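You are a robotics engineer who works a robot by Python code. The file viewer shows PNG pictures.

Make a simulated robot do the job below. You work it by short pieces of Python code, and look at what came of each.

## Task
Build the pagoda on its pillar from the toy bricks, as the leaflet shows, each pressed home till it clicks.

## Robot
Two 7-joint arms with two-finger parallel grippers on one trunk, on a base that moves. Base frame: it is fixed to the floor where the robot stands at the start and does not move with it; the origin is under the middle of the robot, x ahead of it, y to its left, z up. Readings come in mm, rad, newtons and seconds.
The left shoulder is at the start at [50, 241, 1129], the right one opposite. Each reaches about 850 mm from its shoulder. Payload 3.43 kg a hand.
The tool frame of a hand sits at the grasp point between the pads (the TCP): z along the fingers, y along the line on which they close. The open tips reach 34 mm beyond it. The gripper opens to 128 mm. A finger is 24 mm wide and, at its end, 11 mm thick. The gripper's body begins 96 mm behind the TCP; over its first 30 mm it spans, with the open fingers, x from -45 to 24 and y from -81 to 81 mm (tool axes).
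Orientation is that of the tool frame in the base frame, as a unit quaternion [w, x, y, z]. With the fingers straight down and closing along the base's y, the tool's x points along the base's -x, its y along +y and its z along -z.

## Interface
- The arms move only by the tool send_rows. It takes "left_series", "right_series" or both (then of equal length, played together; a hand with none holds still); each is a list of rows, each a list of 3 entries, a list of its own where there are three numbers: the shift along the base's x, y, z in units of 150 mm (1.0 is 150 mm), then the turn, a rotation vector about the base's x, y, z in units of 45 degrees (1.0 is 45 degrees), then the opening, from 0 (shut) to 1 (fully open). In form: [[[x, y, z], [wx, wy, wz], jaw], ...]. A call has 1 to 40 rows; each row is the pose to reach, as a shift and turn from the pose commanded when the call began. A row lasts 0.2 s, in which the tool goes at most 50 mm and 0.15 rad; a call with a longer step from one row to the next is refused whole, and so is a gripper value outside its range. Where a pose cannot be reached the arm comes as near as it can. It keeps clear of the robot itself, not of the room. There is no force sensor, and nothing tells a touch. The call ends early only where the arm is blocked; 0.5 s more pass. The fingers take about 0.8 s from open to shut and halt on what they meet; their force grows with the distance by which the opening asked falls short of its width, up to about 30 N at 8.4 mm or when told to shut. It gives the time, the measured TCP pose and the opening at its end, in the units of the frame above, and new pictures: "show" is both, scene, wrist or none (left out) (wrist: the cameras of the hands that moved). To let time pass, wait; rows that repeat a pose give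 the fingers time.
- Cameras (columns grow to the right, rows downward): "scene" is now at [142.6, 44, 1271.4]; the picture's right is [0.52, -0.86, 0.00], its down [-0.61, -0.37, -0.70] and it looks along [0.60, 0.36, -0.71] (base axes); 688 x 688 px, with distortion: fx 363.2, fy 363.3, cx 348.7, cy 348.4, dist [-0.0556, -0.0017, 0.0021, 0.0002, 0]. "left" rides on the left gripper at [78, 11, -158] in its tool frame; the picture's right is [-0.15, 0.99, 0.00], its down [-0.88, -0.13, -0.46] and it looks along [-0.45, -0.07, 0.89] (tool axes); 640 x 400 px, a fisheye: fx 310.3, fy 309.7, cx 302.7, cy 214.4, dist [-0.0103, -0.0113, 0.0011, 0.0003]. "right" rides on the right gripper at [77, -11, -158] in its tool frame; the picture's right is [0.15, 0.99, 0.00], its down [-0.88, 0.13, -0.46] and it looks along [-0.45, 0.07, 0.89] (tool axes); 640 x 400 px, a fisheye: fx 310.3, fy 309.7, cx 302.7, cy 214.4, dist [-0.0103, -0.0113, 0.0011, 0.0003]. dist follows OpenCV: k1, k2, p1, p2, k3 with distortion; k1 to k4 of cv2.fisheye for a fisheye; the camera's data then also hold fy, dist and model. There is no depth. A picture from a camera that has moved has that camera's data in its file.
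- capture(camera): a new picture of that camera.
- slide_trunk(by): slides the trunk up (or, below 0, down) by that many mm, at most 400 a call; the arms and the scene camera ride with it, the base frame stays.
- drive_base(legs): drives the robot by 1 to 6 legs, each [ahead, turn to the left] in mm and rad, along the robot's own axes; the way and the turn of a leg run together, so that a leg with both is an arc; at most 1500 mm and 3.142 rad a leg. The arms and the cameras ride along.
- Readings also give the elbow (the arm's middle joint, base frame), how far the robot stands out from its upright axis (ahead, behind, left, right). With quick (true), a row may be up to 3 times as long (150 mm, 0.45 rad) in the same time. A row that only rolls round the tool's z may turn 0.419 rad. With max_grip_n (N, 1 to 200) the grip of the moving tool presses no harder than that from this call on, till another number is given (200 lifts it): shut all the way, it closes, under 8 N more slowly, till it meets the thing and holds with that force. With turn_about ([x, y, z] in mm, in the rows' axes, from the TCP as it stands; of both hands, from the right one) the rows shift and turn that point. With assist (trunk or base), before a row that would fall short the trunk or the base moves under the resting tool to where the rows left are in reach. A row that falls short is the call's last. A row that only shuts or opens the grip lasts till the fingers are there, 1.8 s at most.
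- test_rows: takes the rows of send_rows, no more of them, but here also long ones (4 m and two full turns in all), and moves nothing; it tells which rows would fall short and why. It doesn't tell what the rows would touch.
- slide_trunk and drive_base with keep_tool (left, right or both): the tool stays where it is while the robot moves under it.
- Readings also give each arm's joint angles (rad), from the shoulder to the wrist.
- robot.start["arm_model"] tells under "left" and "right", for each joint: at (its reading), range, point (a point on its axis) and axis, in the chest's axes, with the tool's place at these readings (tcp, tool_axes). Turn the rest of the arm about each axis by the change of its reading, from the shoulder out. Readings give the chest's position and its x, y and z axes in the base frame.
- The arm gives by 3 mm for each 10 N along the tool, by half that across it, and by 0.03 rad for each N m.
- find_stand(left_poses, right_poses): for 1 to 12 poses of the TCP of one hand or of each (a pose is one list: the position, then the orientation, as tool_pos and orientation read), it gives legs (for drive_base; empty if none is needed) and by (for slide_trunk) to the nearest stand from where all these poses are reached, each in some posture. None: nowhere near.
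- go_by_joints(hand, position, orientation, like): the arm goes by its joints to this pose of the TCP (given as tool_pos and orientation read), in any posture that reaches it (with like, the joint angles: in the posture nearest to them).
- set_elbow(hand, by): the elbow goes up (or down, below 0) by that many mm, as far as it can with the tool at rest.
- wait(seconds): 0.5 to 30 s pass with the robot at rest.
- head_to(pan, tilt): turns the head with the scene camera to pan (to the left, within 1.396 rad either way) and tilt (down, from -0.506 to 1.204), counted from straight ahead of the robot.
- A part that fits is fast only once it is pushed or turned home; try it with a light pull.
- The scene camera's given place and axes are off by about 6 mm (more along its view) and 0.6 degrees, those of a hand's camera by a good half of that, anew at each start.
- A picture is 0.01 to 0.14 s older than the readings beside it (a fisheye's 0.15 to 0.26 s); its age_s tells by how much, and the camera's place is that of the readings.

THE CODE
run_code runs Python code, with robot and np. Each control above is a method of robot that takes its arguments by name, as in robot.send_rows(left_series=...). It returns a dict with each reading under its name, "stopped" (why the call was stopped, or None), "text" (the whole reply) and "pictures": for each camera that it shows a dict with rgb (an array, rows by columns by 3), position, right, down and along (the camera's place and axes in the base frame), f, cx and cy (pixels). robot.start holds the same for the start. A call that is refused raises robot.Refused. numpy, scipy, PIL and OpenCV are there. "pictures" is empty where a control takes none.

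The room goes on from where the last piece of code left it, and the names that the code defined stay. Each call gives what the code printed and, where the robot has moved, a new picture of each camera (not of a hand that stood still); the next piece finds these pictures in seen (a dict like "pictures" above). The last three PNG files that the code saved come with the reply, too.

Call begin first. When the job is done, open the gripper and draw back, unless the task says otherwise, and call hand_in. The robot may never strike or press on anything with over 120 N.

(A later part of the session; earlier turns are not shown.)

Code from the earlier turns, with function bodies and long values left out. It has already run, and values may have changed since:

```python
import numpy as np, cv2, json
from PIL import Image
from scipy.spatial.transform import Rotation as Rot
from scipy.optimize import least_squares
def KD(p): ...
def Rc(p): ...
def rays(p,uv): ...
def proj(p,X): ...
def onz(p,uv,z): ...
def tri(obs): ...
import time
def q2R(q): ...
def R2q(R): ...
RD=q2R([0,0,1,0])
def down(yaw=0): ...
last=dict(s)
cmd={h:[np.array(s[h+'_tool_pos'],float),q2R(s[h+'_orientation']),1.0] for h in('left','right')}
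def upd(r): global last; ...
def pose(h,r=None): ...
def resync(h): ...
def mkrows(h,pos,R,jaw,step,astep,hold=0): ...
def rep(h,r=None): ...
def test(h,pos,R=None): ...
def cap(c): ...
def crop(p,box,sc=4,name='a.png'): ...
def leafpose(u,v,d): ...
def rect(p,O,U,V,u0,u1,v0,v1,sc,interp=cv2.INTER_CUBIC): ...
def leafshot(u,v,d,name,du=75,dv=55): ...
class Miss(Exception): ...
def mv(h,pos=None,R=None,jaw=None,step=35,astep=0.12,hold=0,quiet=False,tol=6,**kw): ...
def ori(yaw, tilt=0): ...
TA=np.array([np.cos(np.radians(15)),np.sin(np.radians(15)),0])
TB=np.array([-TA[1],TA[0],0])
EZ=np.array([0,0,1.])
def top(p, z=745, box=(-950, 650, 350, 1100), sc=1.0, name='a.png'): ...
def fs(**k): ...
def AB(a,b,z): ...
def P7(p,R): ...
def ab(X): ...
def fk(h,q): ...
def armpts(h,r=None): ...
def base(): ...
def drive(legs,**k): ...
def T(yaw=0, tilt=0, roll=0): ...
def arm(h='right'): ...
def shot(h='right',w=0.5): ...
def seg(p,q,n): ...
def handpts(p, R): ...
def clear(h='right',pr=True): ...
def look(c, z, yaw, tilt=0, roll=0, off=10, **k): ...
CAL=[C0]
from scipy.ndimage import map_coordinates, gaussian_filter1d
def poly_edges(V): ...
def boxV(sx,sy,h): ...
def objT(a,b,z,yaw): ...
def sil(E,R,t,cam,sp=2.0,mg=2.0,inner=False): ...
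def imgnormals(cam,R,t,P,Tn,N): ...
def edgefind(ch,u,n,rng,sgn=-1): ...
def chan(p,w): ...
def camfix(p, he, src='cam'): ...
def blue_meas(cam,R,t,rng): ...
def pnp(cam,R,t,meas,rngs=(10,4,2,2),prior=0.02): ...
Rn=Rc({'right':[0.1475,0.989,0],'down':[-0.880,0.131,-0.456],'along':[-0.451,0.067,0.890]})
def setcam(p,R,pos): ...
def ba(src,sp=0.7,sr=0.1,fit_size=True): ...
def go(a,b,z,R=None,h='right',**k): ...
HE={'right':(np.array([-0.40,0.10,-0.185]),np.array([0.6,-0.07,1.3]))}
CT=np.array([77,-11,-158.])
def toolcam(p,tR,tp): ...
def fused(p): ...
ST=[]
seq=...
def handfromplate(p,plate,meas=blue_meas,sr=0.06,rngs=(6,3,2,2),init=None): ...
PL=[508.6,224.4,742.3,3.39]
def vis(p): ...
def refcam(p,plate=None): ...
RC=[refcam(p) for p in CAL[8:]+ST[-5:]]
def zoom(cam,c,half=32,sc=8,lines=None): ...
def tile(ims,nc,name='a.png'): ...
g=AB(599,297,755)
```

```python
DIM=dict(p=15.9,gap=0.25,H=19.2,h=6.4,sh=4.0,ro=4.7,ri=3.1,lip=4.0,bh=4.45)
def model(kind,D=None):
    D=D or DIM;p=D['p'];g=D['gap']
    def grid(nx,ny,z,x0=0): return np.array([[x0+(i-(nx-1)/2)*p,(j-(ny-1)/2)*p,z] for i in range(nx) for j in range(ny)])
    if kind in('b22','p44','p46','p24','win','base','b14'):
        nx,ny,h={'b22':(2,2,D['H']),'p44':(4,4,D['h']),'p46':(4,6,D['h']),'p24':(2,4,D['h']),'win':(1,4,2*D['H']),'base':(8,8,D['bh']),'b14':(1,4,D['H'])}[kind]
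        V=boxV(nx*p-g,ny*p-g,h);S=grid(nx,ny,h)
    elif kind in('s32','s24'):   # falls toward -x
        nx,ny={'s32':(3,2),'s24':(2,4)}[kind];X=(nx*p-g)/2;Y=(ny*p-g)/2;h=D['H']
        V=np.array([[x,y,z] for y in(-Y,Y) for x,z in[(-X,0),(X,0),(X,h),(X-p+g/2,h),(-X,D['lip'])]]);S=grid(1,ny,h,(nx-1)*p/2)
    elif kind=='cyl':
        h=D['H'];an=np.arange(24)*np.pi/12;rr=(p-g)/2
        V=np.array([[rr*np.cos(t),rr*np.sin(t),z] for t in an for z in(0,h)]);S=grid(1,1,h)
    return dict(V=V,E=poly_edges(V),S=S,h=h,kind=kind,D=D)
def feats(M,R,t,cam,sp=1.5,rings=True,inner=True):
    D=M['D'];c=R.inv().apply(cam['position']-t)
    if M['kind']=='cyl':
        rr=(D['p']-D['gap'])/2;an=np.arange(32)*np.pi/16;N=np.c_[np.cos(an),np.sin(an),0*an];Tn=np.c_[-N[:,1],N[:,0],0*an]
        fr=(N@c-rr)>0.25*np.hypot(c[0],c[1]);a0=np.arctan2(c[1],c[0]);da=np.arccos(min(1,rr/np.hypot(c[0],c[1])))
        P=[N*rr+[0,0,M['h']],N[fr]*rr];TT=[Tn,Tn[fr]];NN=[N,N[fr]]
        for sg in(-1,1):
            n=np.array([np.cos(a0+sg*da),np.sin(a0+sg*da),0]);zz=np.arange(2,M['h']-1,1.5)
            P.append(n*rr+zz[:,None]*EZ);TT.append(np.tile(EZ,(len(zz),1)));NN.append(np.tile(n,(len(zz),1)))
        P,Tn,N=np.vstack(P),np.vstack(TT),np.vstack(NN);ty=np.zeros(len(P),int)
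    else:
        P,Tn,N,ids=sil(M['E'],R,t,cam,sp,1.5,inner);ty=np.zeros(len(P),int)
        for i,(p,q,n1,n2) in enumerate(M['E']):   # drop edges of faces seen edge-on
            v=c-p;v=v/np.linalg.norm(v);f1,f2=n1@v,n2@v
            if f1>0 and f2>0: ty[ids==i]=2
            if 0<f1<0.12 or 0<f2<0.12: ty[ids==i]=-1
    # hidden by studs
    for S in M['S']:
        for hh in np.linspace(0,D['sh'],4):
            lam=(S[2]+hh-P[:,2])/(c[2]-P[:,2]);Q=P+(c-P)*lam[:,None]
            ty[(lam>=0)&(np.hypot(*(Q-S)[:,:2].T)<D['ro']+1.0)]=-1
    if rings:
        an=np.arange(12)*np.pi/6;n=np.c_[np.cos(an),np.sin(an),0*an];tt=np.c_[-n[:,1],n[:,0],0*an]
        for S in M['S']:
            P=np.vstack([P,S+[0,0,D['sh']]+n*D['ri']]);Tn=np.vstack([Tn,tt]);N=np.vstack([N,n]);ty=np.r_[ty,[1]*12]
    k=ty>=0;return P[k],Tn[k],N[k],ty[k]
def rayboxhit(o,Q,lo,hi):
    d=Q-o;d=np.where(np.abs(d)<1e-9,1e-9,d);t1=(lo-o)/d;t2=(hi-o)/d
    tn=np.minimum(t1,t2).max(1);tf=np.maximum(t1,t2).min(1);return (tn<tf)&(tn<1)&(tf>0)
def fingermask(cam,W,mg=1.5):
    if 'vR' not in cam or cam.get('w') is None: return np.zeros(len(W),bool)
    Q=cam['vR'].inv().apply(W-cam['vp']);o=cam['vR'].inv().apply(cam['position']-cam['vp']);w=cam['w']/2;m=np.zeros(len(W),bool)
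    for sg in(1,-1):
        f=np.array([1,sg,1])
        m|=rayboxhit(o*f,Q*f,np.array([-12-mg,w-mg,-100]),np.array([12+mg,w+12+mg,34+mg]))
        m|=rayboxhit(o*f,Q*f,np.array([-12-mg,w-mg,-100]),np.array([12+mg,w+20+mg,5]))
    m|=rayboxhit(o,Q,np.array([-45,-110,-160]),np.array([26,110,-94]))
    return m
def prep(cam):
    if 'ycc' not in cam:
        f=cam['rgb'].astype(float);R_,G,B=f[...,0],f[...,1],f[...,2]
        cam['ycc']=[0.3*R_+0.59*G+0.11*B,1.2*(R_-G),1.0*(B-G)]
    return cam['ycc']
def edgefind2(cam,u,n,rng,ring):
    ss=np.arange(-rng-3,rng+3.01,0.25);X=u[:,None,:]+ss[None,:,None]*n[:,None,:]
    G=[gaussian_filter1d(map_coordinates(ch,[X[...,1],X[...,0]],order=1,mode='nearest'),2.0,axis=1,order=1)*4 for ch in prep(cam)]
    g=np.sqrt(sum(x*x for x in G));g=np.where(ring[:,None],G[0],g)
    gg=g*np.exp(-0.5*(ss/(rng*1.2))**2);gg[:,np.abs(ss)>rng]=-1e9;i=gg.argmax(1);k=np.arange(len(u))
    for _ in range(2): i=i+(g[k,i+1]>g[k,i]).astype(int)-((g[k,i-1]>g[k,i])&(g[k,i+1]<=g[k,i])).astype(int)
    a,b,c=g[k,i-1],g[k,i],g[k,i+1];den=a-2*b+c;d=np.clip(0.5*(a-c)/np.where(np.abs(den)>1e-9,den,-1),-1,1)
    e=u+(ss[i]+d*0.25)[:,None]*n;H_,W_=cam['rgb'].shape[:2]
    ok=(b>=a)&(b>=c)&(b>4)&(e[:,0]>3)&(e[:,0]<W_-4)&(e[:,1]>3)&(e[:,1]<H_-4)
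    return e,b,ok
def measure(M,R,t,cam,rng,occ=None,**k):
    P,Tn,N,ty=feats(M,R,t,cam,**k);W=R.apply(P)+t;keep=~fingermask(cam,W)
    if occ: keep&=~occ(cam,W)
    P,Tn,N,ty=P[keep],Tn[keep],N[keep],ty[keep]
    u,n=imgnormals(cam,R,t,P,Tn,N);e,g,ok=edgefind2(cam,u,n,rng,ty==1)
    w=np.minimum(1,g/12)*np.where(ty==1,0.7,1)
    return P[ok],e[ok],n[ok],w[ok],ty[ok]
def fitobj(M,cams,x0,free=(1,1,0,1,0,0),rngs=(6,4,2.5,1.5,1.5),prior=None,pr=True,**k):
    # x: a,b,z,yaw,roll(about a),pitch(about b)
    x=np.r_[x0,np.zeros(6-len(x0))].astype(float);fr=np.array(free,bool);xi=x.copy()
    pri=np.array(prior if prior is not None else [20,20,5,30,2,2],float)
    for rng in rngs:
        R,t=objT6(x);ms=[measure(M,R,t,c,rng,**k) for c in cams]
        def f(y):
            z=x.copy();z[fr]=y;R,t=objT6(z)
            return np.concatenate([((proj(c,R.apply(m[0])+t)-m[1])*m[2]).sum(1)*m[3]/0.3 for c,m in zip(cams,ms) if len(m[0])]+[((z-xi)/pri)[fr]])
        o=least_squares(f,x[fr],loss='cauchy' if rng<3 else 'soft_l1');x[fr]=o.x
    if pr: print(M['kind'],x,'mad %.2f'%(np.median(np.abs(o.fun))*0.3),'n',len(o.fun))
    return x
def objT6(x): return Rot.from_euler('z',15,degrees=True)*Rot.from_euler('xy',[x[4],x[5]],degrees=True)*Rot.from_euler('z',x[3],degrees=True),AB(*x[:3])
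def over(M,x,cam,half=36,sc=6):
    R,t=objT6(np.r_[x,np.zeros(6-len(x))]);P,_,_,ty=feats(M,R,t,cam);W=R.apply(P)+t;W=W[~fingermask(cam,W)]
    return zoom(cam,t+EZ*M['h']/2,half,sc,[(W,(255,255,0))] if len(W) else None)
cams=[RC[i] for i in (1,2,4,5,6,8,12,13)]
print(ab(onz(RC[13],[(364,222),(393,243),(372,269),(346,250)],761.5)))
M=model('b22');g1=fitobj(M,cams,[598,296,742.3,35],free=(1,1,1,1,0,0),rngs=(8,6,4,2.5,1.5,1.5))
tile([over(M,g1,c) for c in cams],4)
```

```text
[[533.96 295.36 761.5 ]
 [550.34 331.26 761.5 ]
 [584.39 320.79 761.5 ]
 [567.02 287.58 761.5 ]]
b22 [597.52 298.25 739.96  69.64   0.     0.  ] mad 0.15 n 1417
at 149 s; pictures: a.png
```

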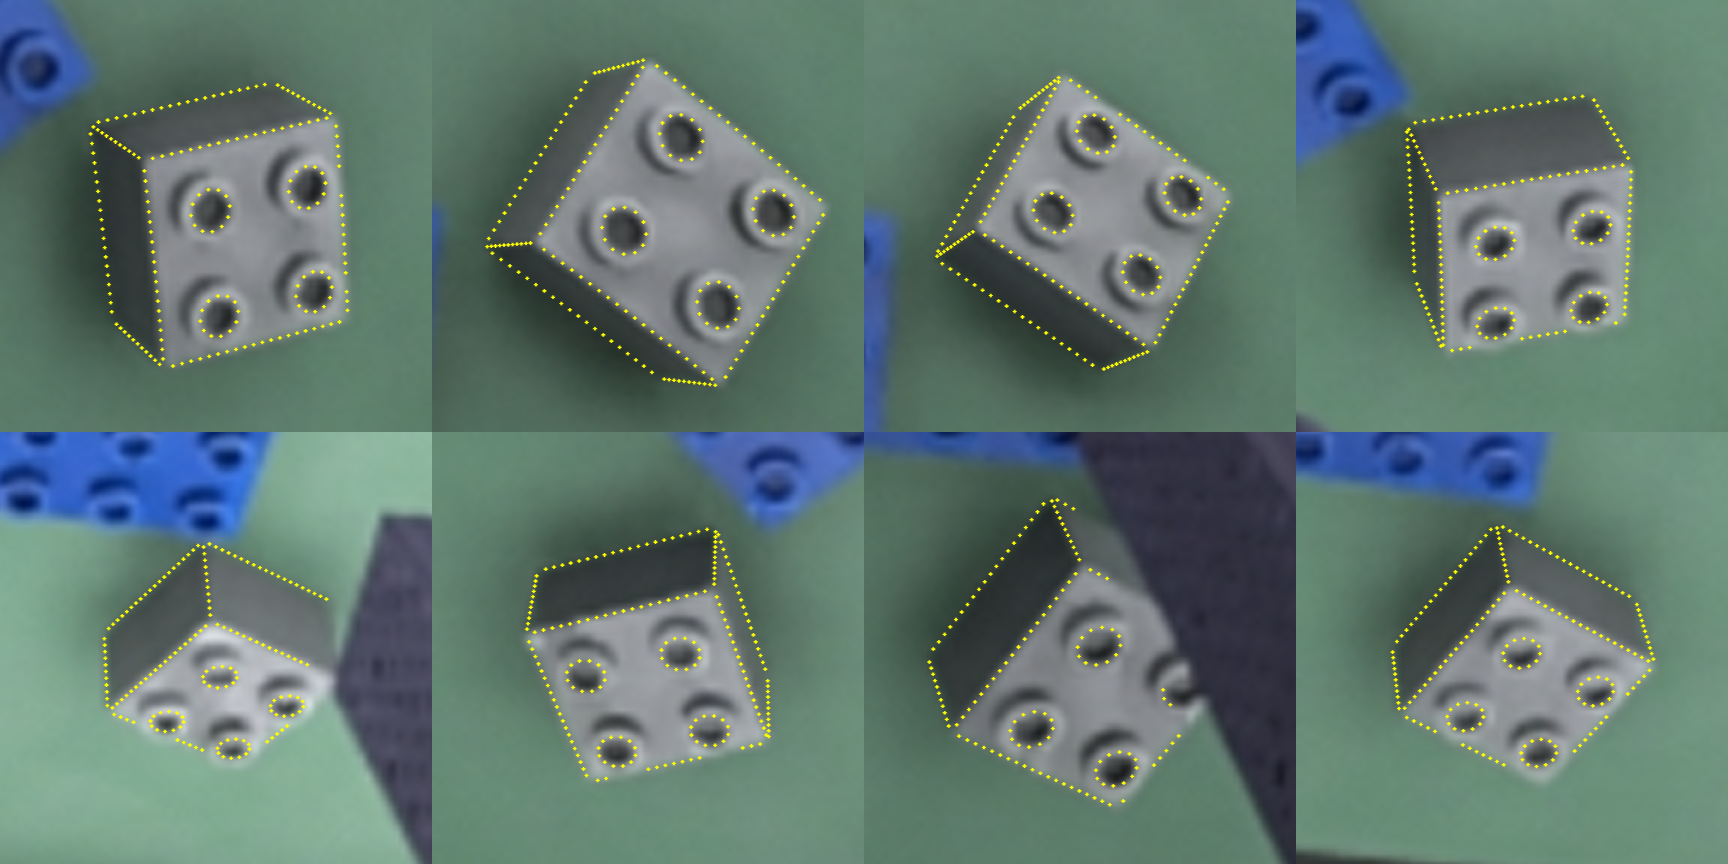

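```python
from scipy.sparse import lil_matrix
DIM['bh']=6.4;MB=model('base');M=model('b22')
ALL=[refcam(p) for p in CAL[2:]+ST[5:]]
PL=[508.6,224.4,740.35,3.39]
MS=[]
for c in ALL:
    mb=measure(MB,*objT6(PL+[0,0]),c,1.5,sp=3);k=(mb[4]!=1)|(np.arange(len(mb[4]))%5==0);mb=[v[k] for v in mb]
    try: mg=measure(M,*objT6(g1),c,1.5,sp=2)
    except Exception as e: mg=None
    MS.append((mb,mg))
def remap(m,n,h0,D):
    P=m[0].copy();ring=m[4]==1;p0=DIM['p']
    cen=(np.floor(P[:,:2]/p0+n/2)+0.5-n/2)
    P[ring,:2]=(cen*D['p']+(P[:,:2]-cen*p0)*D['ri']/DIM['ri'])[ring];P[ring,2]=D['hh']+D['sh']
    P[~ring,:2]*=(n*D['p']-D['gap'])/(n*p0-DIM['gap']);P[~ring,2]*=D['hh']/h0
    return P
FU=[fused(p) for p in ALL];NG=19
def fba(x):
    res=[];Rp,tp_=objT6(np.r_[x[6:10],0,0]);Rg,tg=objT6([x[10],x[11],x[8],x[12],0,0])
    D=dict(p=x[13],gap=x[14],sh=x[15],ri=x[16])
    for i,(c,(mb,mg)) in enumerate(zip(ALL,MS)):
        d=x[NG+6*i:NG+6+6*i];tR=Rot.from_rotvec(np.radians(d[:3]))*FU[i][0];tp=FU[i][1]+d[3:]
        cc=setcam(c,(tR*Rot.from_rotvec(np.radians(x[:3]))).as_matrix()@Rn,tp+tR.apply(CT+x[3:6]))
        r=((proj(cc,Rp.apply(remap(mb,8,6.4,dict(D,hh=x[17])))+tp_)-mb[1])*mb[2]).sum(1)*mb[3]
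        if mg is not None and len(mg[0]): r=np.r_[r,((proj(cc,Rg.apply(remap(mg,2,19.2,dict(D,hh=x[18])))+tg)-mg[1])*mg[2]).sum(1)*mg[3]]
        r=r/0.3;res.append(np.r_[np.sign(r)*np.sqrt(np.log1p(r*r)),d[:3]/0.06,d[3:]/0.5])
    return res
x0=np.r_[HE['right'][0],HE['right'][1],PL,g1[0],g1[1],g1[3],15.9,0.25,4,3.1,6.4,19.2,np.concatenate([np.r_[np.degrees((c['vR']*f[0].inv()).as_rotvec()),c['vp']-f[1]] for c,f in zip(ALL,FU)])]
x=x0.copy();t0=time.time()
for it in range(8):
    r0=fba(x);ln=np.cumsum([0]+[len(v) for v in r0]);r0=np.concatenate(r0);J=np.zeros((len(r0),len(x)))
    for j in range(NG):
        y=x.copy();y[j]+=1e-4;J[:,j]=(np.concatenate(fba(y))-r0)/1e-4
    for j in range(6):
        y=x.copy();y[NG+j::6]+=1e-4;dd=(np.concatenate(fba(y))-r0)/1e-4
        for i in range(len(ALL)): J[ln[i]:ln[i+1],NG+6*i+j]=dd[ln[i]:ln[i+1]]
    x-=0.7*np.linalg.solve(J.T@J,J.T@r0)
print(time.time()-t0,r0@r0,len(r0));sd=np.sqrt(np.diag(np.linalg.inv(J.T@J)))
for nm,v,e in zip('rx ry rz dx dy dz pa pb pz pyaw ga gb gyaw p gap sh ri bh H'.split(),x,sd): print(nm,round(v,3),'+-',round(e,3))
print(x[NG:].reshape(-1,6).std(0));XBA=x.copy()
```

```text
4.325282096862793 3077.5444200410343 11685
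rx -0.181 +- 0.022
ry -0.036 +- 0.021
rz -0.148 +- 0.08
dx 1.06 +- 0.19
dy -0.103 +- 0.195
dz -1.267 +- 0.721
pa 508.571 +- 0.14
pb 224.751 +- 0.146
pz 741.681 +- 0.556
pyaw 3.463 +- 0.08
ga 597.502 +- 0.246
gb 298.845 +- 0.252
gyaw 69.795 +- 0.093
p 16.043 +- 0.027
gap 0.456 +- 0.02
sh 4.597 +- 0.027
ri 2.751 +- 0.008
bh 5.876 +- 0.049
H 18.8 +- 0.056
[0.03 0.02 0.03 0.33 0.29 0.31]
at 149 s; pictures: none, as the robot has not moved
```

```python
x=XBA.copy();x[13]=16.0;x[17]=6.4;x[18]=19.2;fixd=[13,17,18]
for it in range(10):
    r0=fba(x);ln=np.cumsum([0]+[len(v) for v in r0]);r0=np.concatenate(r0);J=np.zeros((len(r0),len(x)))
    for j in range(NG):
        y=x.copy();y[j]+=1e-4;J[:,j]=(np.concatenate(fba(y))-r0)/1e-4
    for j in range(6):
        y=x.copy();y[NG+j::6]+=1e-4;dd=(np.concatenate(fba(y))-r0)/1e-4
        for i in range(len(ALL)): J[ln[i]:ln[i+1],NG+6*i+j]=dd[ln[i]:ln[i+1]]
    J[:,fixd]=0;x-=0.7*np.linalg.solve(J.T@J+1e-6*np.eye(len(x)),J.T@r0)
print(r0@r0,dict(zip('rx ry rz dx dy dz pa pb pz pyaw ga gb gyaw p gap sh ri bh H'.split(),x.round(2).tolist())),x[NG:].reshape(-1,6).std(0))
HE['right']=(x[:3].copy(),x[3:6].copy());PL=list(x[6:10]);ZT=PL[2]
DIM.update(p=16.0,gap=float(x[14]),sh=float(x[15]),ri=float(x[16]),bh=6.4)
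MOD={k:model(k) for k in('b22','p44','p46','p24','win','base','b14','s32','s24','cyl')}
def readcam(p):
    tR,tp=fused(p);q=toolcam(p,tR,tp);q['vR'],q['vp']=tR,tp;return q
def hand_from(p,objs,rngs=(5,3,1.5,1.5),occ=None,sr=0.04,init=None,pr=False):
    tR0,tp0=init or fused(p);x=np.zeros(6);prep(p)
    def mk(x):
        tR=Rot.from_rotvec(np.radians(x[:3]))*tR0;q=toolcam(p,tR,tp0+x[3:]);q['vR'],q['vp']=tR,tp0+x[3:];return q
    for rng in rngs:
        W=[];E=[];N=[];Wt=[]
        for M,xo in objs:
            R,t=objT6(np.r_[xo,np.zeros(6-len(xo))]);m=measure(M,R,t,mk(x),rng,occ=occ,sp=2)
            if len(m[0]): W.append(R.apply(m[0])+t);E.append(m[1]);N.append(m[2]);Wt.append(m[3])
        W,E,N,Wt=np.vstack(W),np.vstack(E),np.vstack(N),np.concatenate(Wt)
        f=lambda x:np.r_[((proj(mk(x),W)-E)*N).sum(1)*Wt/0.3]
        g=lambda x:np.r_[(lambda r:np.sign(r)*np.sqrt(np.log1p(r*r)) if rng<3 else np.sign(r)*np.sqrt(2*np.sqrt(1+r*r)-2))(f(x)),x[:2]/sr*2,x[2]/2,x[3:]/10]
        x=least_squares(g,x,method='lm').x
    q=mk(x);q['mad']=np.median(np.abs(f(x)))*0.3;q['n']=len(W);q['dx']=x
    if pr: print('hand fit: rot',x[:3],'shift',ab(x[3:]),'mad %.2f'%q['mad'],len(W))
    return q
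RC=[hand_from(p,[(MOD['base'],PL)],pr=True) for p in CAL[8:]+ST[-5:]+[ST[7]]]
g1=fitobj(MOD['b22'],[RC[i] for i in (1,2,4,5,6,8,12,13)],g1,free=(1,1,1,1,0,0),rngs=(3,1.5,1.5))
im=rect(RC[-1],[0,0,755],-TB,TA,-620,-250,420,680,4);Image.fromarray(im).save('a.png')
```

```text
3193.1612483281815 {'rx': -0.18, 'ry': -0.01, 'rz': -0.18, 'dx': 0.78, 'dy': -0.11, 'dz': -0.66, 'pa': 508.56, 'pb': 224.67, 'pz': 741.23, 'pyaw': 3.49, 'ga': 597.27, 'gb': 298.64, 'gyaw': 69.81, 'p': 16.0, 'gap': 0.48, 'sh': 4.52, 'ri': 2.74, 'bh': 6.4, 'H': 19.2} [0.03 0.02 0.03 0.33 0.29 0.3 ]
hand fit: rot [ 0.03 -0.    0.04] shift [-0.29  0.3  -0.92] mad 0.11 988
hand fit: rot [ 0.02 -0.01 -0.03] shift [ 0.13  0.81 -0.12] mad 0.10 1017
hand fit: rot [ 0.01 -0.01  0.05] shift [ 1.42  0.68 -1.13] mad 0.10 1019
hand fit: rot [ 0.01 -0.   -0.02] shift [ 1.97 -0.15 -0.99] mad 0.09 1012
hand fit: rot [0.01 0.   0.07] shift [0.31 1.54 0.12] mad 0.10 1016
hand fit: rot [0.02 0.   0.17] shift [ 0.44  0.42 -0.62] mad 0.12 949
hand fit: rot [0.02 0.03 0.16] shift [ 0.05  1.51 -0.63] mad 0.15 1043
hand fit: rot [0.02 0.01 0.19] shift [-0.78  1.26 -0.01] mad 0.11 1024
hand fit: rot [0.01 0.01 0.13] shift [-1.23  0.79 -0.99] mad 0.10 1005
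hand fit: rot [-0.    0.01  0.19] shift [-1.11  0.2  -1.19] mad 0.09 1000
hand fit: rot [0.   0.01 0.13] shift [-1.45  0.29 -0.1 ] mad 0.17 1037
hand fit: rot [0.01 0.   0.07] shift [-1.55  1.31 -1.59] mad 0.15 848
hand fit: rot [0.01 0.01 0.09] shift [-0.32  1.15  0.16] mad 0.12 967
hand fit: rot [0.02 0.   0.11] shift [-0.32  1.59 -1.21] mad 0.10 921
hand fit: rot [0.01 0.01 0.13] shift [-0.84  0.95  0.15] mad 0.10 960
hand fit: rot [ 0.  -0.   0.1] shift [-0.96  0.75 -0.61] mad 0.15 938
hand fit: rot [ 0.01 -0.    0.11] shift [-1.9   1.87 -0.89] mad 0.11 1004
hand fit: rot [0.01 0.01 0.1 ] shift [-0.97  0.99 -0.23] mad 0.11 1006
hand fit: rot [-0.    0.    0.05] shift [-0.85  0.46 -0.95] mad 0.10 920
b22 [597.32 298.65 741.05  69.76   0.     0.  ] mad 0.11 n 1378
at 149 s; pictures: a.png
```

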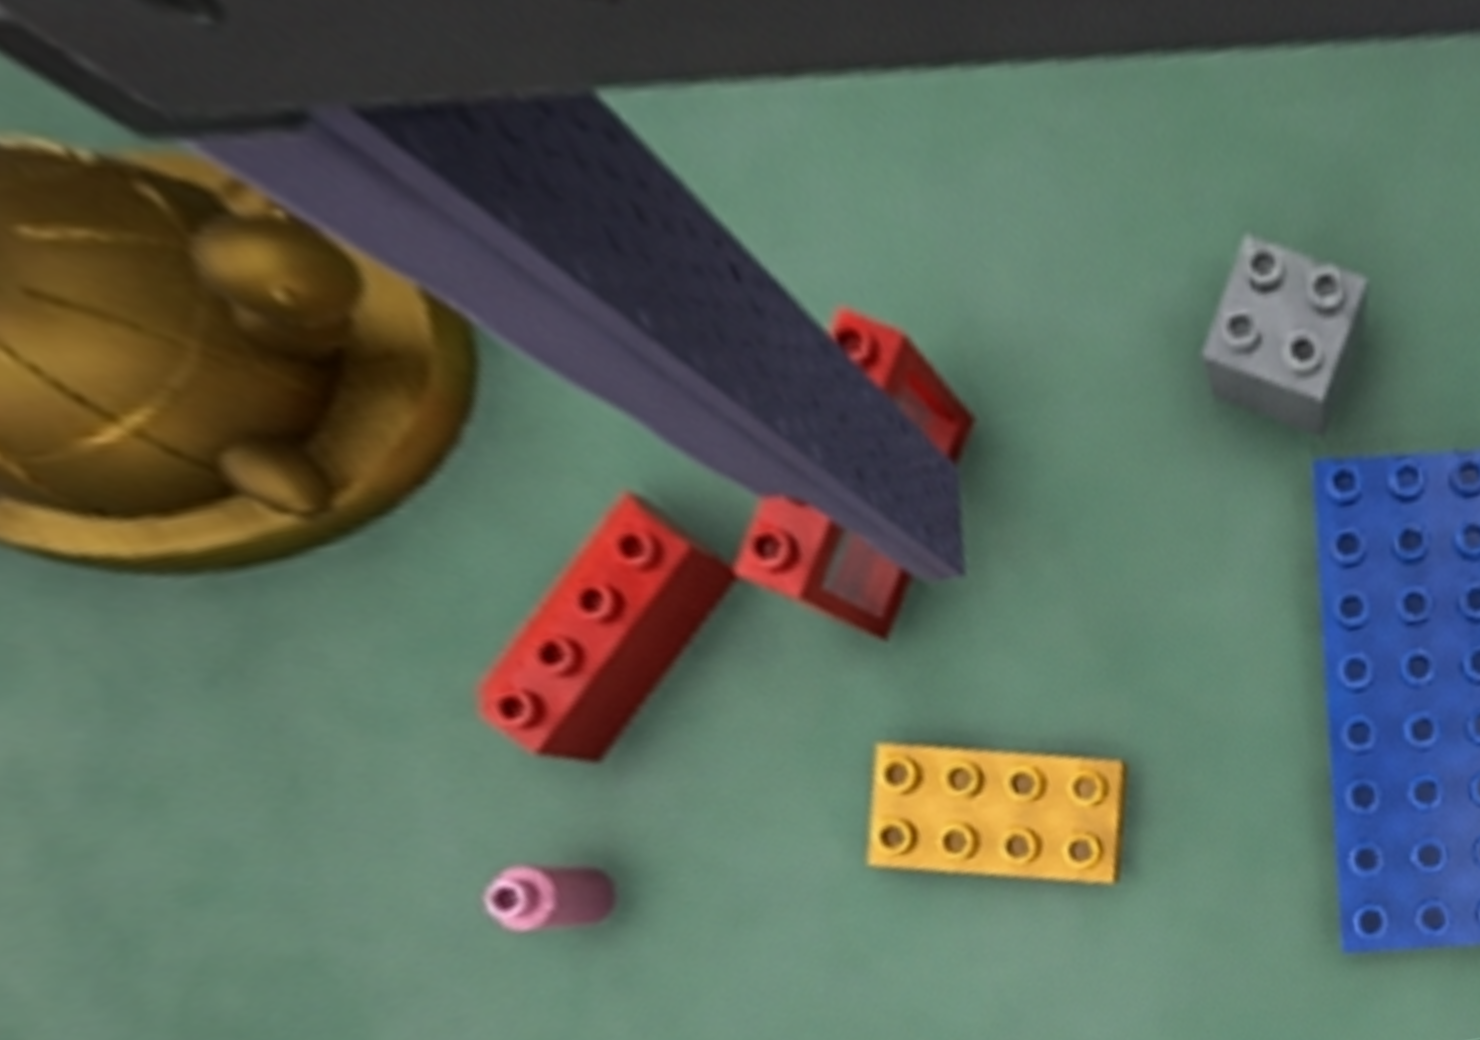

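```python
FU=[fused(p) for p in CAL[2:]+ST[5:]]
DIM_keep=dict(DIM);DIM.update(p=15.9,gap=0.25,sh=4.0,ri=3.1)
def runba(x,fixd,n=12):
    for it in range(n):
        r0=fba(x);ln=np.cumsum([0]+[len(v) for v in r0]);r0=np.concatenate(r0);J=np.zeros((len(r0),len(x)))
        for j in range(NG):
            y=x.copy();y[j]+=1e-4;J[:,j]=(np.concatenate(fba(y))-r0)/1e-4
        for j in range(6):
            y=x.copy();y[NG+j::6]+=1e-4;dd=(np.concatenate(fba(y))-r0)/1e-4
            for i in range(len(ALL)): J[ln[i]:ln[i+1],NG+6*i+j]=dd[ln[i]:ln[i+1]]
        J[:,fixd]=0;x=x-0.7*np.linalg.solve(J.T@J+1e-6*np.eye(len(x)),J.T@r0)
    print(r0@r0,dict(zip('rx ry rz dx dy dz pa pb pz pyaw ga gb gyaw p gap sh ri bh H'.split(),x.round(2).tolist())),x[NG:].reshape(-1,6).std(0));return x
x0=np.r_[-0.40,0.10,-0.185,0.6,-0.07,1.3,508.6,224.4,740.35,3.39,597.5,298.3,69.7,15.9,0.25,4,3.1,6.4,19.2,np.concatenate([np.r_[np.degrees((c['vR']*f[0].inv()).as_rotvec()),c['vp']-f[1]] for c,f in zip(ALL,FU)])]
x1=runba(x0,[]);x=x1.copy();x[13]=16;x[17]=6.4;x[18]=19.2;x=runba(x,[13,17,18])
DIM.update(DIM_keep)
HE['right']=(x[:3].copy(),x[3:6].copy());PL=list(x[6:10]);ZT=PL[2]
RC=[hand_from(p,[(MOD['base'],PL)],pr=True) for p in CAL[8:]+ST[-5:]+[ST[7]]]
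g1=fitobj(MOD['b22'],[RC[i] for i in (1,2,4,5,6,8,12,13)],g1,free=(1,1,1,1,0,0),rngs=(3,1.5,1.5))
```

```text
3128.079627836389 {'rx': -0.39, 'ry': 0.03, 'rz': -0.31, 'dx': 1.25, 'dy': -0.23, 'dz': 0.18, 'pa': 508.75, 'pb': 224.62, 'pz': 740.81, 'pyaw': 3.53, 'ga': 597.6, 'gb': 298.84, 'gyaw': 69.87, 'p': 16.05, 'gap': 0.46, 'sh': 4.6, 'ri': 2.75, 'bh': 5.88, 'H': 18.8} [0.03 0.02 0.05 0.48 0.43 0.43]
3242.3107589162787 {'rx': -0.39, 'ry': 0.06, 'rz': -0.34, 'dx': 0.97, 'dy': -0.23, 'dz': 0.83, 'pa': 508.74, 'pb': 224.53, 'pz': 740.35, 'pyaw': 3.56, 'ga': 597.36, 'gb': 298.62, 'gyaw': 69.88, 'p': 16.0, 'gap': 0.48, 'sh': 4.53, 'ri': 2.74, 'bh': 6.4, 'H': 19.2} [0.03 0.02 0.04 0.48 0.44 0.42]
hand fit: rot [ 0.02 -0.01 -0.03] shift [ 0.41 -0.75 -0.36] mad 0.11 988
hand fit: rot [ 0.01 -0.   -0.11] shift [ 0.03 -0.33  0.42] mad 0.09 1015
hand fit: rot [ 0.    0.   -0.03] shift [ 0.68  0.05 -0.55] mad 0.10 1019
hand fit: rot [ 0.01  0.01 -0.1 ] shift [ 1.11  0.06 -0.34] mad 0.10 1012
hand fit: rot [0.01 0.01 0.02] shift [-0.52  0.59  0.53] mad 0.10 1016
hand fit: rot [0.   0.01 0.05] shift [-0.06 -0.36  0.09] mad 0.12 946
hand fit: rot [0.01 0.02 0.03] shift [0.06 0.43 0.07] mad 0.14 1045
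hand fit: rot [0.01 0.01 0.1 ] shift [-0.08 -0.25  0.08] mad 0.10 1022
hand fit: rot [ 0.01 -0.    0.06] shift [ 0.05  0.32 -0.36] mad 0.09 1003
hand fit: rot [ 0.   -0.    0.12] shift [ 0.03  0.55 -0.51] mad 0.09 1000
hand fit: rot [ 0.01  0.01 -0.01] shift [-0.3  -0.06  0.69] mad 0.16 1038
hand fit: rot [ 0.01 -0.    0.  ] shift [-0.01  0.66 -0.88] mad 0.15 847
hand fit: rot [0.01 0.   0.02] shift [0.35 0.15 0.73] mad 0.11 967
hand fit: rot [ 0.01 -0.    0.04] shift [ 0.43  0.41 -0.51] mad 0.10 921
hand fit: rot [0.01 0.01 0.04] shift [-0.08 -0.1   0.69] mad 0.09 960
hand fit: rot [ 0.   -0.    0.02] shift [-0.03 -0.82  0.02] mad 0.14 937
hand fit: rot [ 0.01 -0.01  0.03] shift [-1.07  0.59 -0.27] mad 0.10 1004
hand fit: rot [0.   0.   0.03] shift [-0.26  0.    0.39] mad 0.10 1006
hand fit: rot [-0.02 -0.   -0.04] shift [-0.26 -0.5   0.  ] mad 0.10 924
b22 [597.46 298.67 740.22  69.81   0.     0.  ] mad 0.11 n 1397
at 149 s; pictures: none, as the robot has not moved
```

```python
def rel(cam,x):
    R,t=objT6(np.r_[x,np.zeros(6-len(x))]);return cam['vR'].inv()*R,cam['vR'].inv().apply(t-cam['vp'])
def x_from(R,t):
    e=(Rot.from_euler('z',-15,degrees=True)*R).as_euler('zxy',degrees=True);return np.r_[ab(t),e]
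def Rx6(x): return objT6(np.r_[x,np.zeros(6-len(x))])
def toolx(cam): return x_from(cam['vR']*RD.inv(),cam['vp'])
def correct(cam,tgt_p,tgt_R,**k):
    # shift the command by what the camera says is missing
    dR=tgt_R*cam['vR'].inv();return mv('right',cmd['right'][0]+(tgt_p-cam['vp']),dR*cmd['right'][1],**k)
def fingerlines(cam):
    w=cam['w']/2;L=[]
    for sg in(1,-1):
        L+= [seg([12,sg*w,-40],[12,sg*w,34],25),seg([12,sg*w,34],[-12,sg*w,34],9),seg([-12,sg*w,-40],[-12,sg*w,34],25),seg([12,sg*w,34],[12,sg*(w+11),34],5)]
    return cam['vR'].apply(np.vstack(L))+cam['vp']
print(objT6([1,2,3,40,3,5])[0].as_rotvec(),x_from(*objT6([1,2,3,40,3,5])))
go(g1[0],g1[1],830,T(g1[3]-90),jaw=52/128,hold=3);clear()
go(g1[0],g1[1],ZT+34+30)
c=hand_from(shot(),[(MOD['base'],PL)],pr=True);print(toolx(c))
g1b=fitobj(MOD['b22'],[c],g1,free=(1,1,0,1,0,0),rngs=(3,1.5,1.5))
R,t=Rx6(g1b);P=feats(MOD['b22'],R,t,c)[0]
Image.fromarray(zoom(c,t+EZ*20,90,7,[(fingerlines(c),(0,255,255)),(R.apply(P)+t,(255,255,0))])).save('a.png')
```

```text
[0.07 0.08 0.96] [ 1.  2.  3. 40.  3.  5.]
right t=150.2 pos [500.4 446.8 830.6] err [0.6  3.67 0.6 ] roterr(deg) [ 0.1  -0.23  0.37] w 51.7 stop None
clear {'leaflet': 109, 'crane': 158, 'chair': 326} elbow [ 683.   26. 1152.] q [1.745, 0.927, -2.049, 1.346, -1.389, 1.267, -0.864]
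right t=150.9 pos [501.  446.4 801.9] err [ 1.2   3.27 -2.45] roterr(deg) [ 0.1  -0.23  0.37] w 51.7 stop None
hand fit: rot [-0.01  0.01  0.05] shift [0.29 0.39 0.22] mad 0.10 863
[599.34 301.38 802.65 -19.83   0.19  -0.12]
b22 [597.46 298.72 740.22  69.87   0.     0.  ] mad 0.14 n 170
at 151 s; pictures: scene, right, a.png
```

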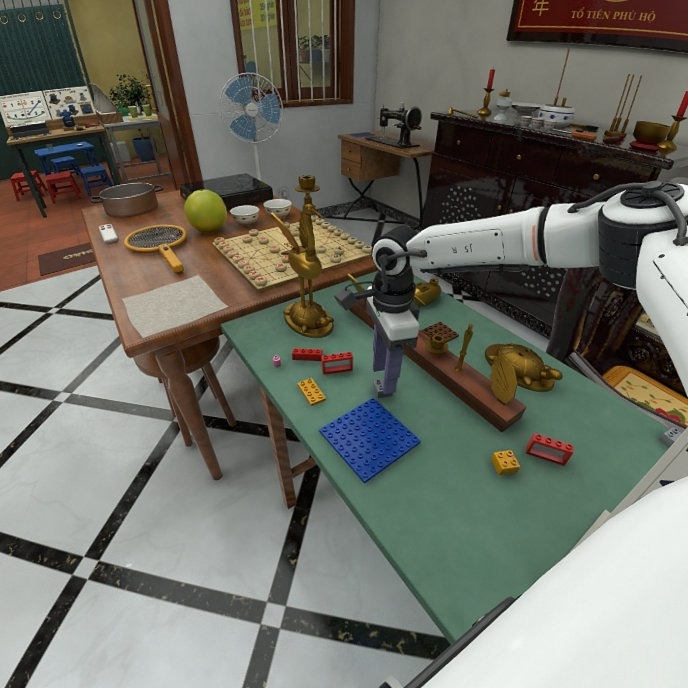

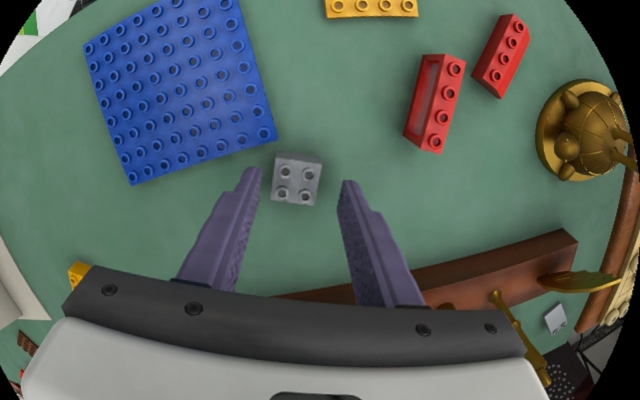

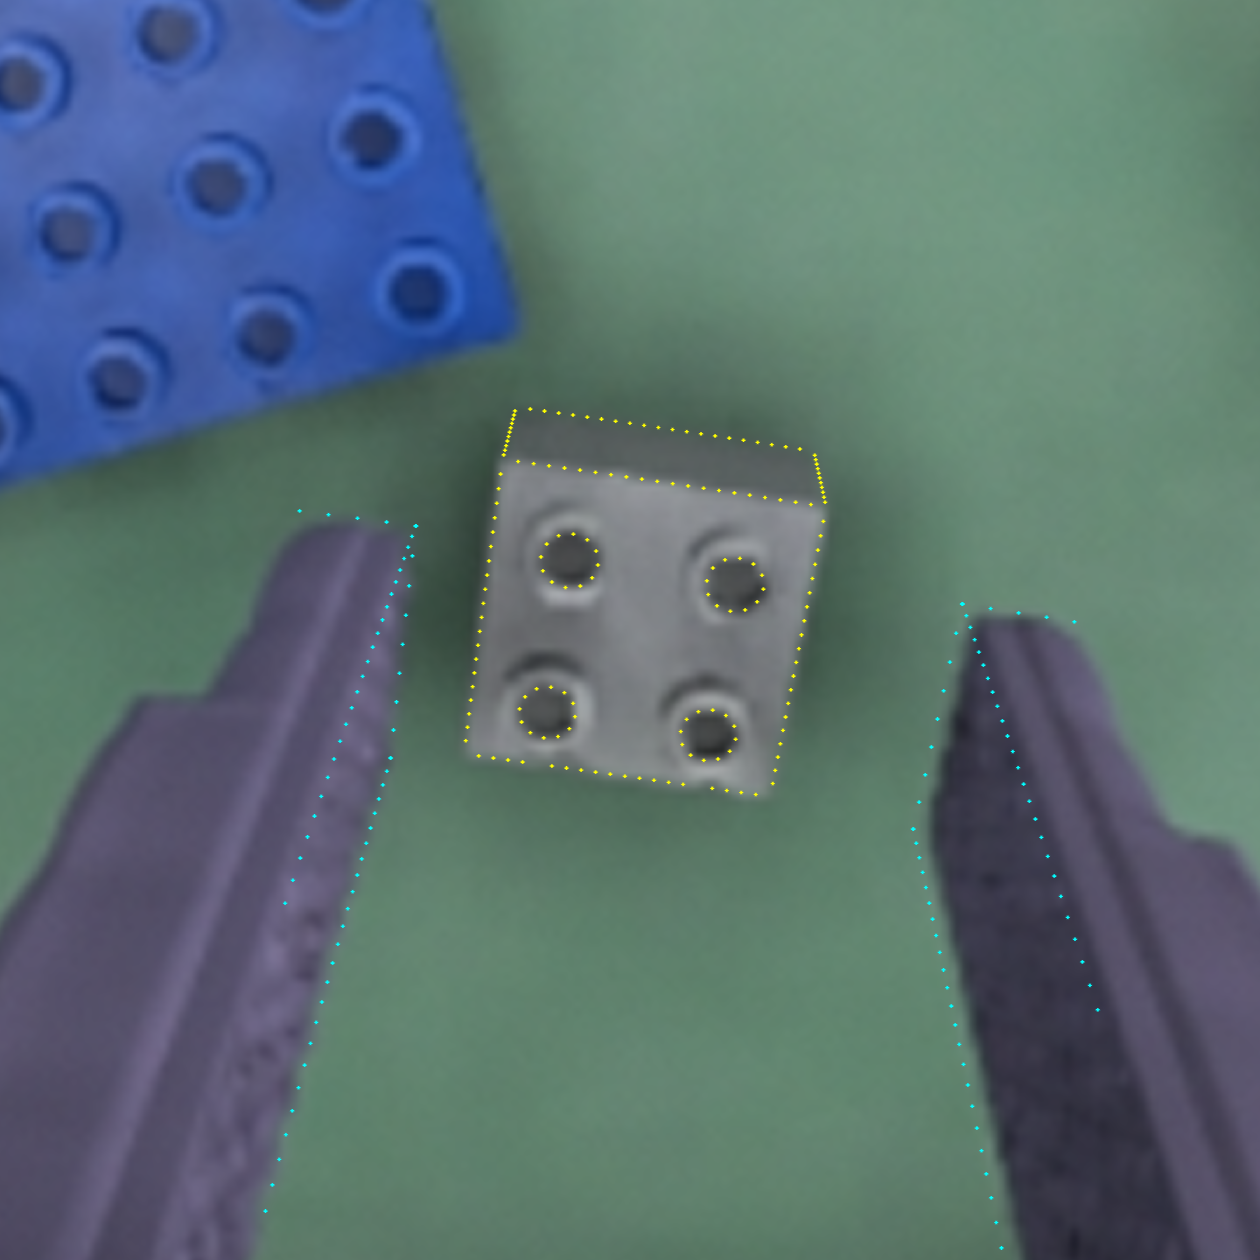

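```python
YOFF=0.7
def grasp_pose(x,dyaw,tip,offx=0.,offy=0.):
    R=T(x[3]+dyaw);Ro,t=Rx6(x)
    return t+Ro.apply([offx,offy,0])+EZ*(34+tip)-R.apply([0,YOFF,0]),R
gp,gR=grasp_pose(g1b,-90,7)
correct(c,gp,gR,step=10)
c=hand_from(shot(),[(MOD['base'],PL)],pr=True);print(toolx(c),ab(gp-c['vp']))
if np.linalg.norm(gp-c['vp'])>1.0:
    correct(c,gp,gR);c=hand_from(shot(),[(MOD['base'],PL)],pr=True);print(toolx(c),ab(gp-c['vp']))
mv('right',jaw=0.0,hold=1)
c=hand_from(shot(),[(MOD['base'],PL)],pr=True);print(toolx(c))
xg=fitobj(MOD['b22'],[c],g1b,free=(1,1,0,1,0,0),rngs=(3,1.5,1.5))
xg6=fitobj(MOD['b22'],[c],xg,free=(1,1,1,1,1,1),rngs=(1.5,1.5))
print(rel(c,xg)[1])
Image.fromarray(over(MOD['b22'],xg,c,60,10)).save('a.png')
```

```text
right t=152.3 pos [501.1 443.2 782.7] err [ 2.49  3.82 -0.22] roterr(deg) [-0.01  0.05 -0.01] w 51.7 stop None
hand fit: rot [-0.01  0.01  0.11] shift [0.34 0.41 0.51] mad 0.13 935
[598.3  298.64 782.45 -20.34  -0.22   0.21] [-1.08 -0.58 -1.23]
right t=153.3 pos [500.6 442.1 781. ] err [ 2.89  3.56 -0.68] roterr(deg) [ 0.05 -0.05 -0.23] w 51.7 stop None
hand fit: rot [-0.01  0.01  0.04] shift [-0.78  0.28  0.6 ] mad 0.12 847
[597.4  297.24 781.05 -20.39   0.15  -0.03] [-0.19  0.83  0.16]
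right t=155.0 pos [500.5 442.1 780.9] err [ 2.79  3.56 -0.78] roterr(deg) [ 0.05 -0.05 -0.23] w 30.4 stop None
hand fit: rot [-0.    0.01  0.05] shift [-0.78  0.29  0.55] mad 0.12 848
[597.35 297.27 781.   -20.38   0.15  -0.03]
b22 [597.16 297.79 740.22  69.8    0.     0.  ] mad 0.17 n 127
b22 [596.92 297.54 741.2   69.4   -0.94  -0.5 ] mad 0.14 n 133
[ 0.34  0.31 40.78]
at 156 s; pictures: scene, right, a.png
```

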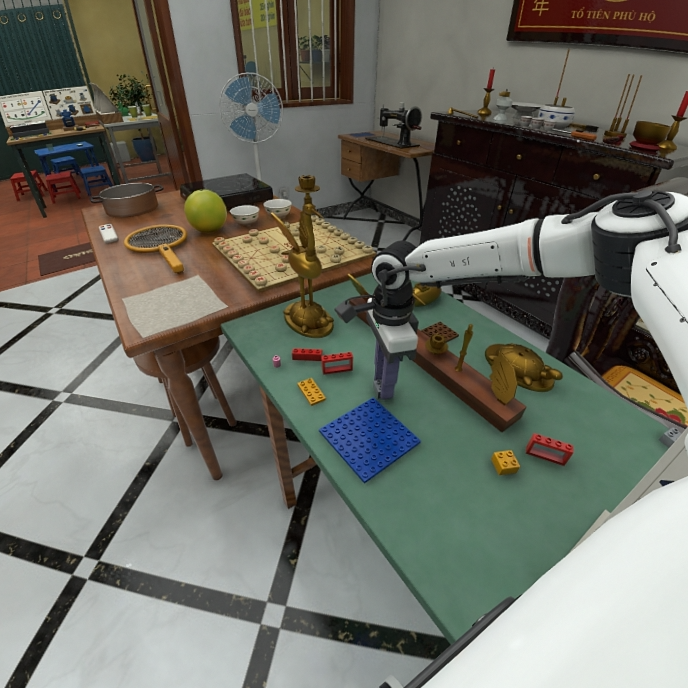

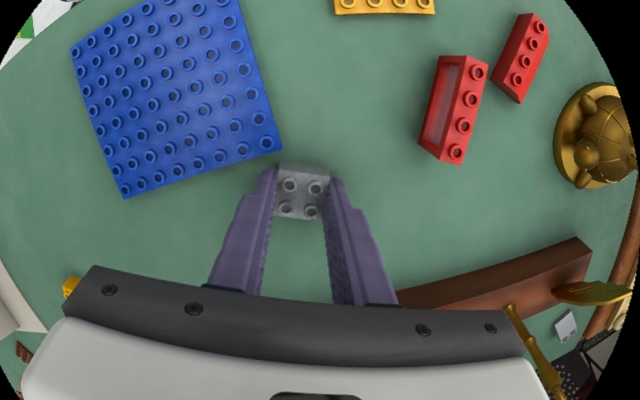

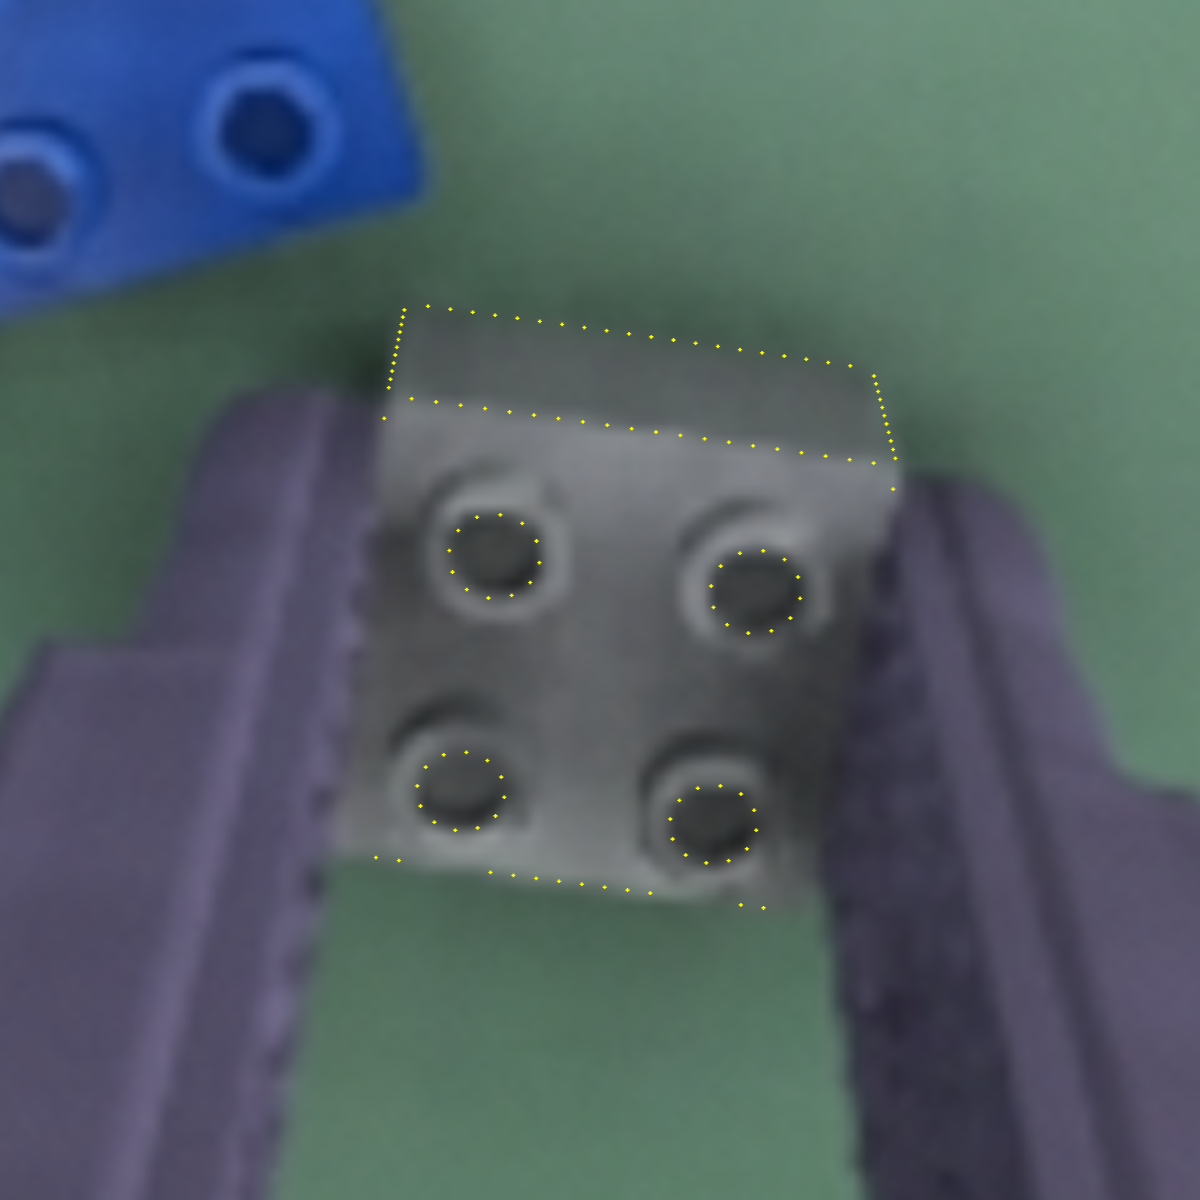

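```python
YOFF=0.3
HELD=dict(M=MOD['b22'],rel=rel(c,xg))
BUILT=[]   # (model, plate-frame x,y,z,yaw)
def inplate(q,pl=None):
    pl=PL if pl is None else pl;cs,sn=np.cos(np.radians(pl[3])),np.sin(np.radians(pl[3]))
    return np.array([pl[0]+cs*q[0]-sn*q[1],pl[1]+sn*q[0]+cs*q[1],pl[2]+q[2],pl[3]+q[3],0,0])
def heldpose(cam): return cam['vR']*HELD['rel'][0],cam['vp']+cam['vR'].apply(HELD['rel'][1])
def boxocc(M,R,t,cam,W,mg=1.5,shrink=False):
    lo=M['V'].min(0)-[mg,mg,-0.3];hi=M['V'].max(0)+[mg,mg,DIM['sh']+0.5]
    return rayboxhit(R.inv().apply(cam['position']-t),R.inv().apply(W-t),lo,hi)
def occ_all(cam,W):
    m=np.zeros(len(W),bool)
    if HELD: m|=boxocc(HELD['M'],*heldpose(cam),cam,W)
    for M,q in BUILT: m|=boxocc(M,*Rx6(inplate(q)),cam,W)
    return m
def see(pr=False,rngs=(6,3,1.5,1.5),**k):
    return hand_from(shot(**k),[(MOD['base'],PL)],occ=occ_all,pr=pr,rngs=rngs)
def fitheld(cam,free=(1,1,0,1,0,0),update=True,rngs=(3,1.5,1.5),pr=True,prior=None):
    x=fitobj(HELD['M'],[cam],x_from(*heldpose(cam)),free=free,rngs=rngs,pr=False,prior=prior);r=rel(cam,x)
    if pr: print('  in hand',r[1],'turn vs before',np.degrees((r[0]*HELD['rel'][0].inv()).as_rotvec()))
    if update: HELD['rel']=r
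    return x
def tool_for(q,dz=0):
    R,t=Rx6(inplate(q));tR=R*HELD['rel'][0].inv();return t+EZ*dz-tR.apply(HELD['rel'][1]),tR
def offs(cam,q):
    R,t=heldpose(cam);Rt,tt=Rx6(inplate(q));Rp=Rx6(PL)[0]
    return np.r_[Rp.inv().apply(t-tt),Rp.inv().apply(np.degrees((R*Rt.inv()).as_rotvec()))]
def wq(kind_q): return kind_q
mv('right',cmd['right'][0]+[0,0,35])
c=see(True);fitheld(c);fitheld(c,(1,1,1,1,1,1),False)
Q=[0,0,6.4,90]
tp,tR=tool_for(Q,25);print(x_from(tR*RD.inv(),tp))
correct(c,tp,tR);clear()
c=see(True);fitheld(c,update=False);print(offs(c,Q))
for i in range(3):
    correct(c,*tool_for(Q,7),quiet=True);c=see();o=offs(c,Q);print(o)
    if np.hypot(o[0],o[1])<0.35 and abs(o[5])<0.3: break
def showheld(c,half=70,sc=9,name='a.png'):
    R,t=heldpose(c);P=feats(HELD['M'],R,t,c)[0];W=R.apply(P)+t;W=W[~fingermask(c,W)]
    R2,t2=Rx6(PL);W2=R2.apply(feats(MOD['base'],R2,t2,c)[0])+t2;W2=W2[~(occ_all(c,W2)|fingermask(c,W2))]
    Image.fromarray(zoom(c,t,half,sc,[(W,(255,255,0)),(W2,(0,255,255))])).save(name)
showheld(c)
```

```text
right t=156.2 pos [499.5 442.5 814.4] err [ 1.79  3.96 -2.28] roterr(deg) [ 0.06  0.07 -0.23] w 30.4 stop None
hand fit: rot [-0.01  0.01  0.1 ] shift [-0.44 -0.55  0.88] mad 0.10 883
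  in hand [ 0.28  0.33 40.78] turn vs before [-0.   -0.    0.29]
  in hand [ 0.28  0.3  40.34] turn vs before [-0.01 -0.86  0.05]
[509.06 224.11 812.54   3.66   0.15   0.03]
right t=157.9 pos [433.4 346.4 812.5] err [ 1.09  1.44 -1.65] roterr(deg) [ 0.04 -0.01  0.11] w 30.4 stop None
clear {'leaflet': 104, 'crane': 243, 'chair': 323} elbow [ 693.   12. 1156.] q [1.808, 0.979, -2.121, 1.817, -1.525, 1.197, -0.852]
hand fit: rot [ 0.01 -0.    0.07] shift [-0.01  0.11  0.16] mad 0.11 549
  in hand [ 0.31  0.39 40.78] turn vs before [ 0.    0.   -0.46]
[-0.05 -1.88 24.77 -0.02  0.03  0.11]
[ 0.19  1.52  7.74 -0.03  0.06  0.08]
[ 0.44 -0.02  7.76 -0.04  0.05  0.03]
[-0.43 -0.8   7.17 -0.    0.07  0.07]
at 162 s; pictures: scene, right, a.png
```

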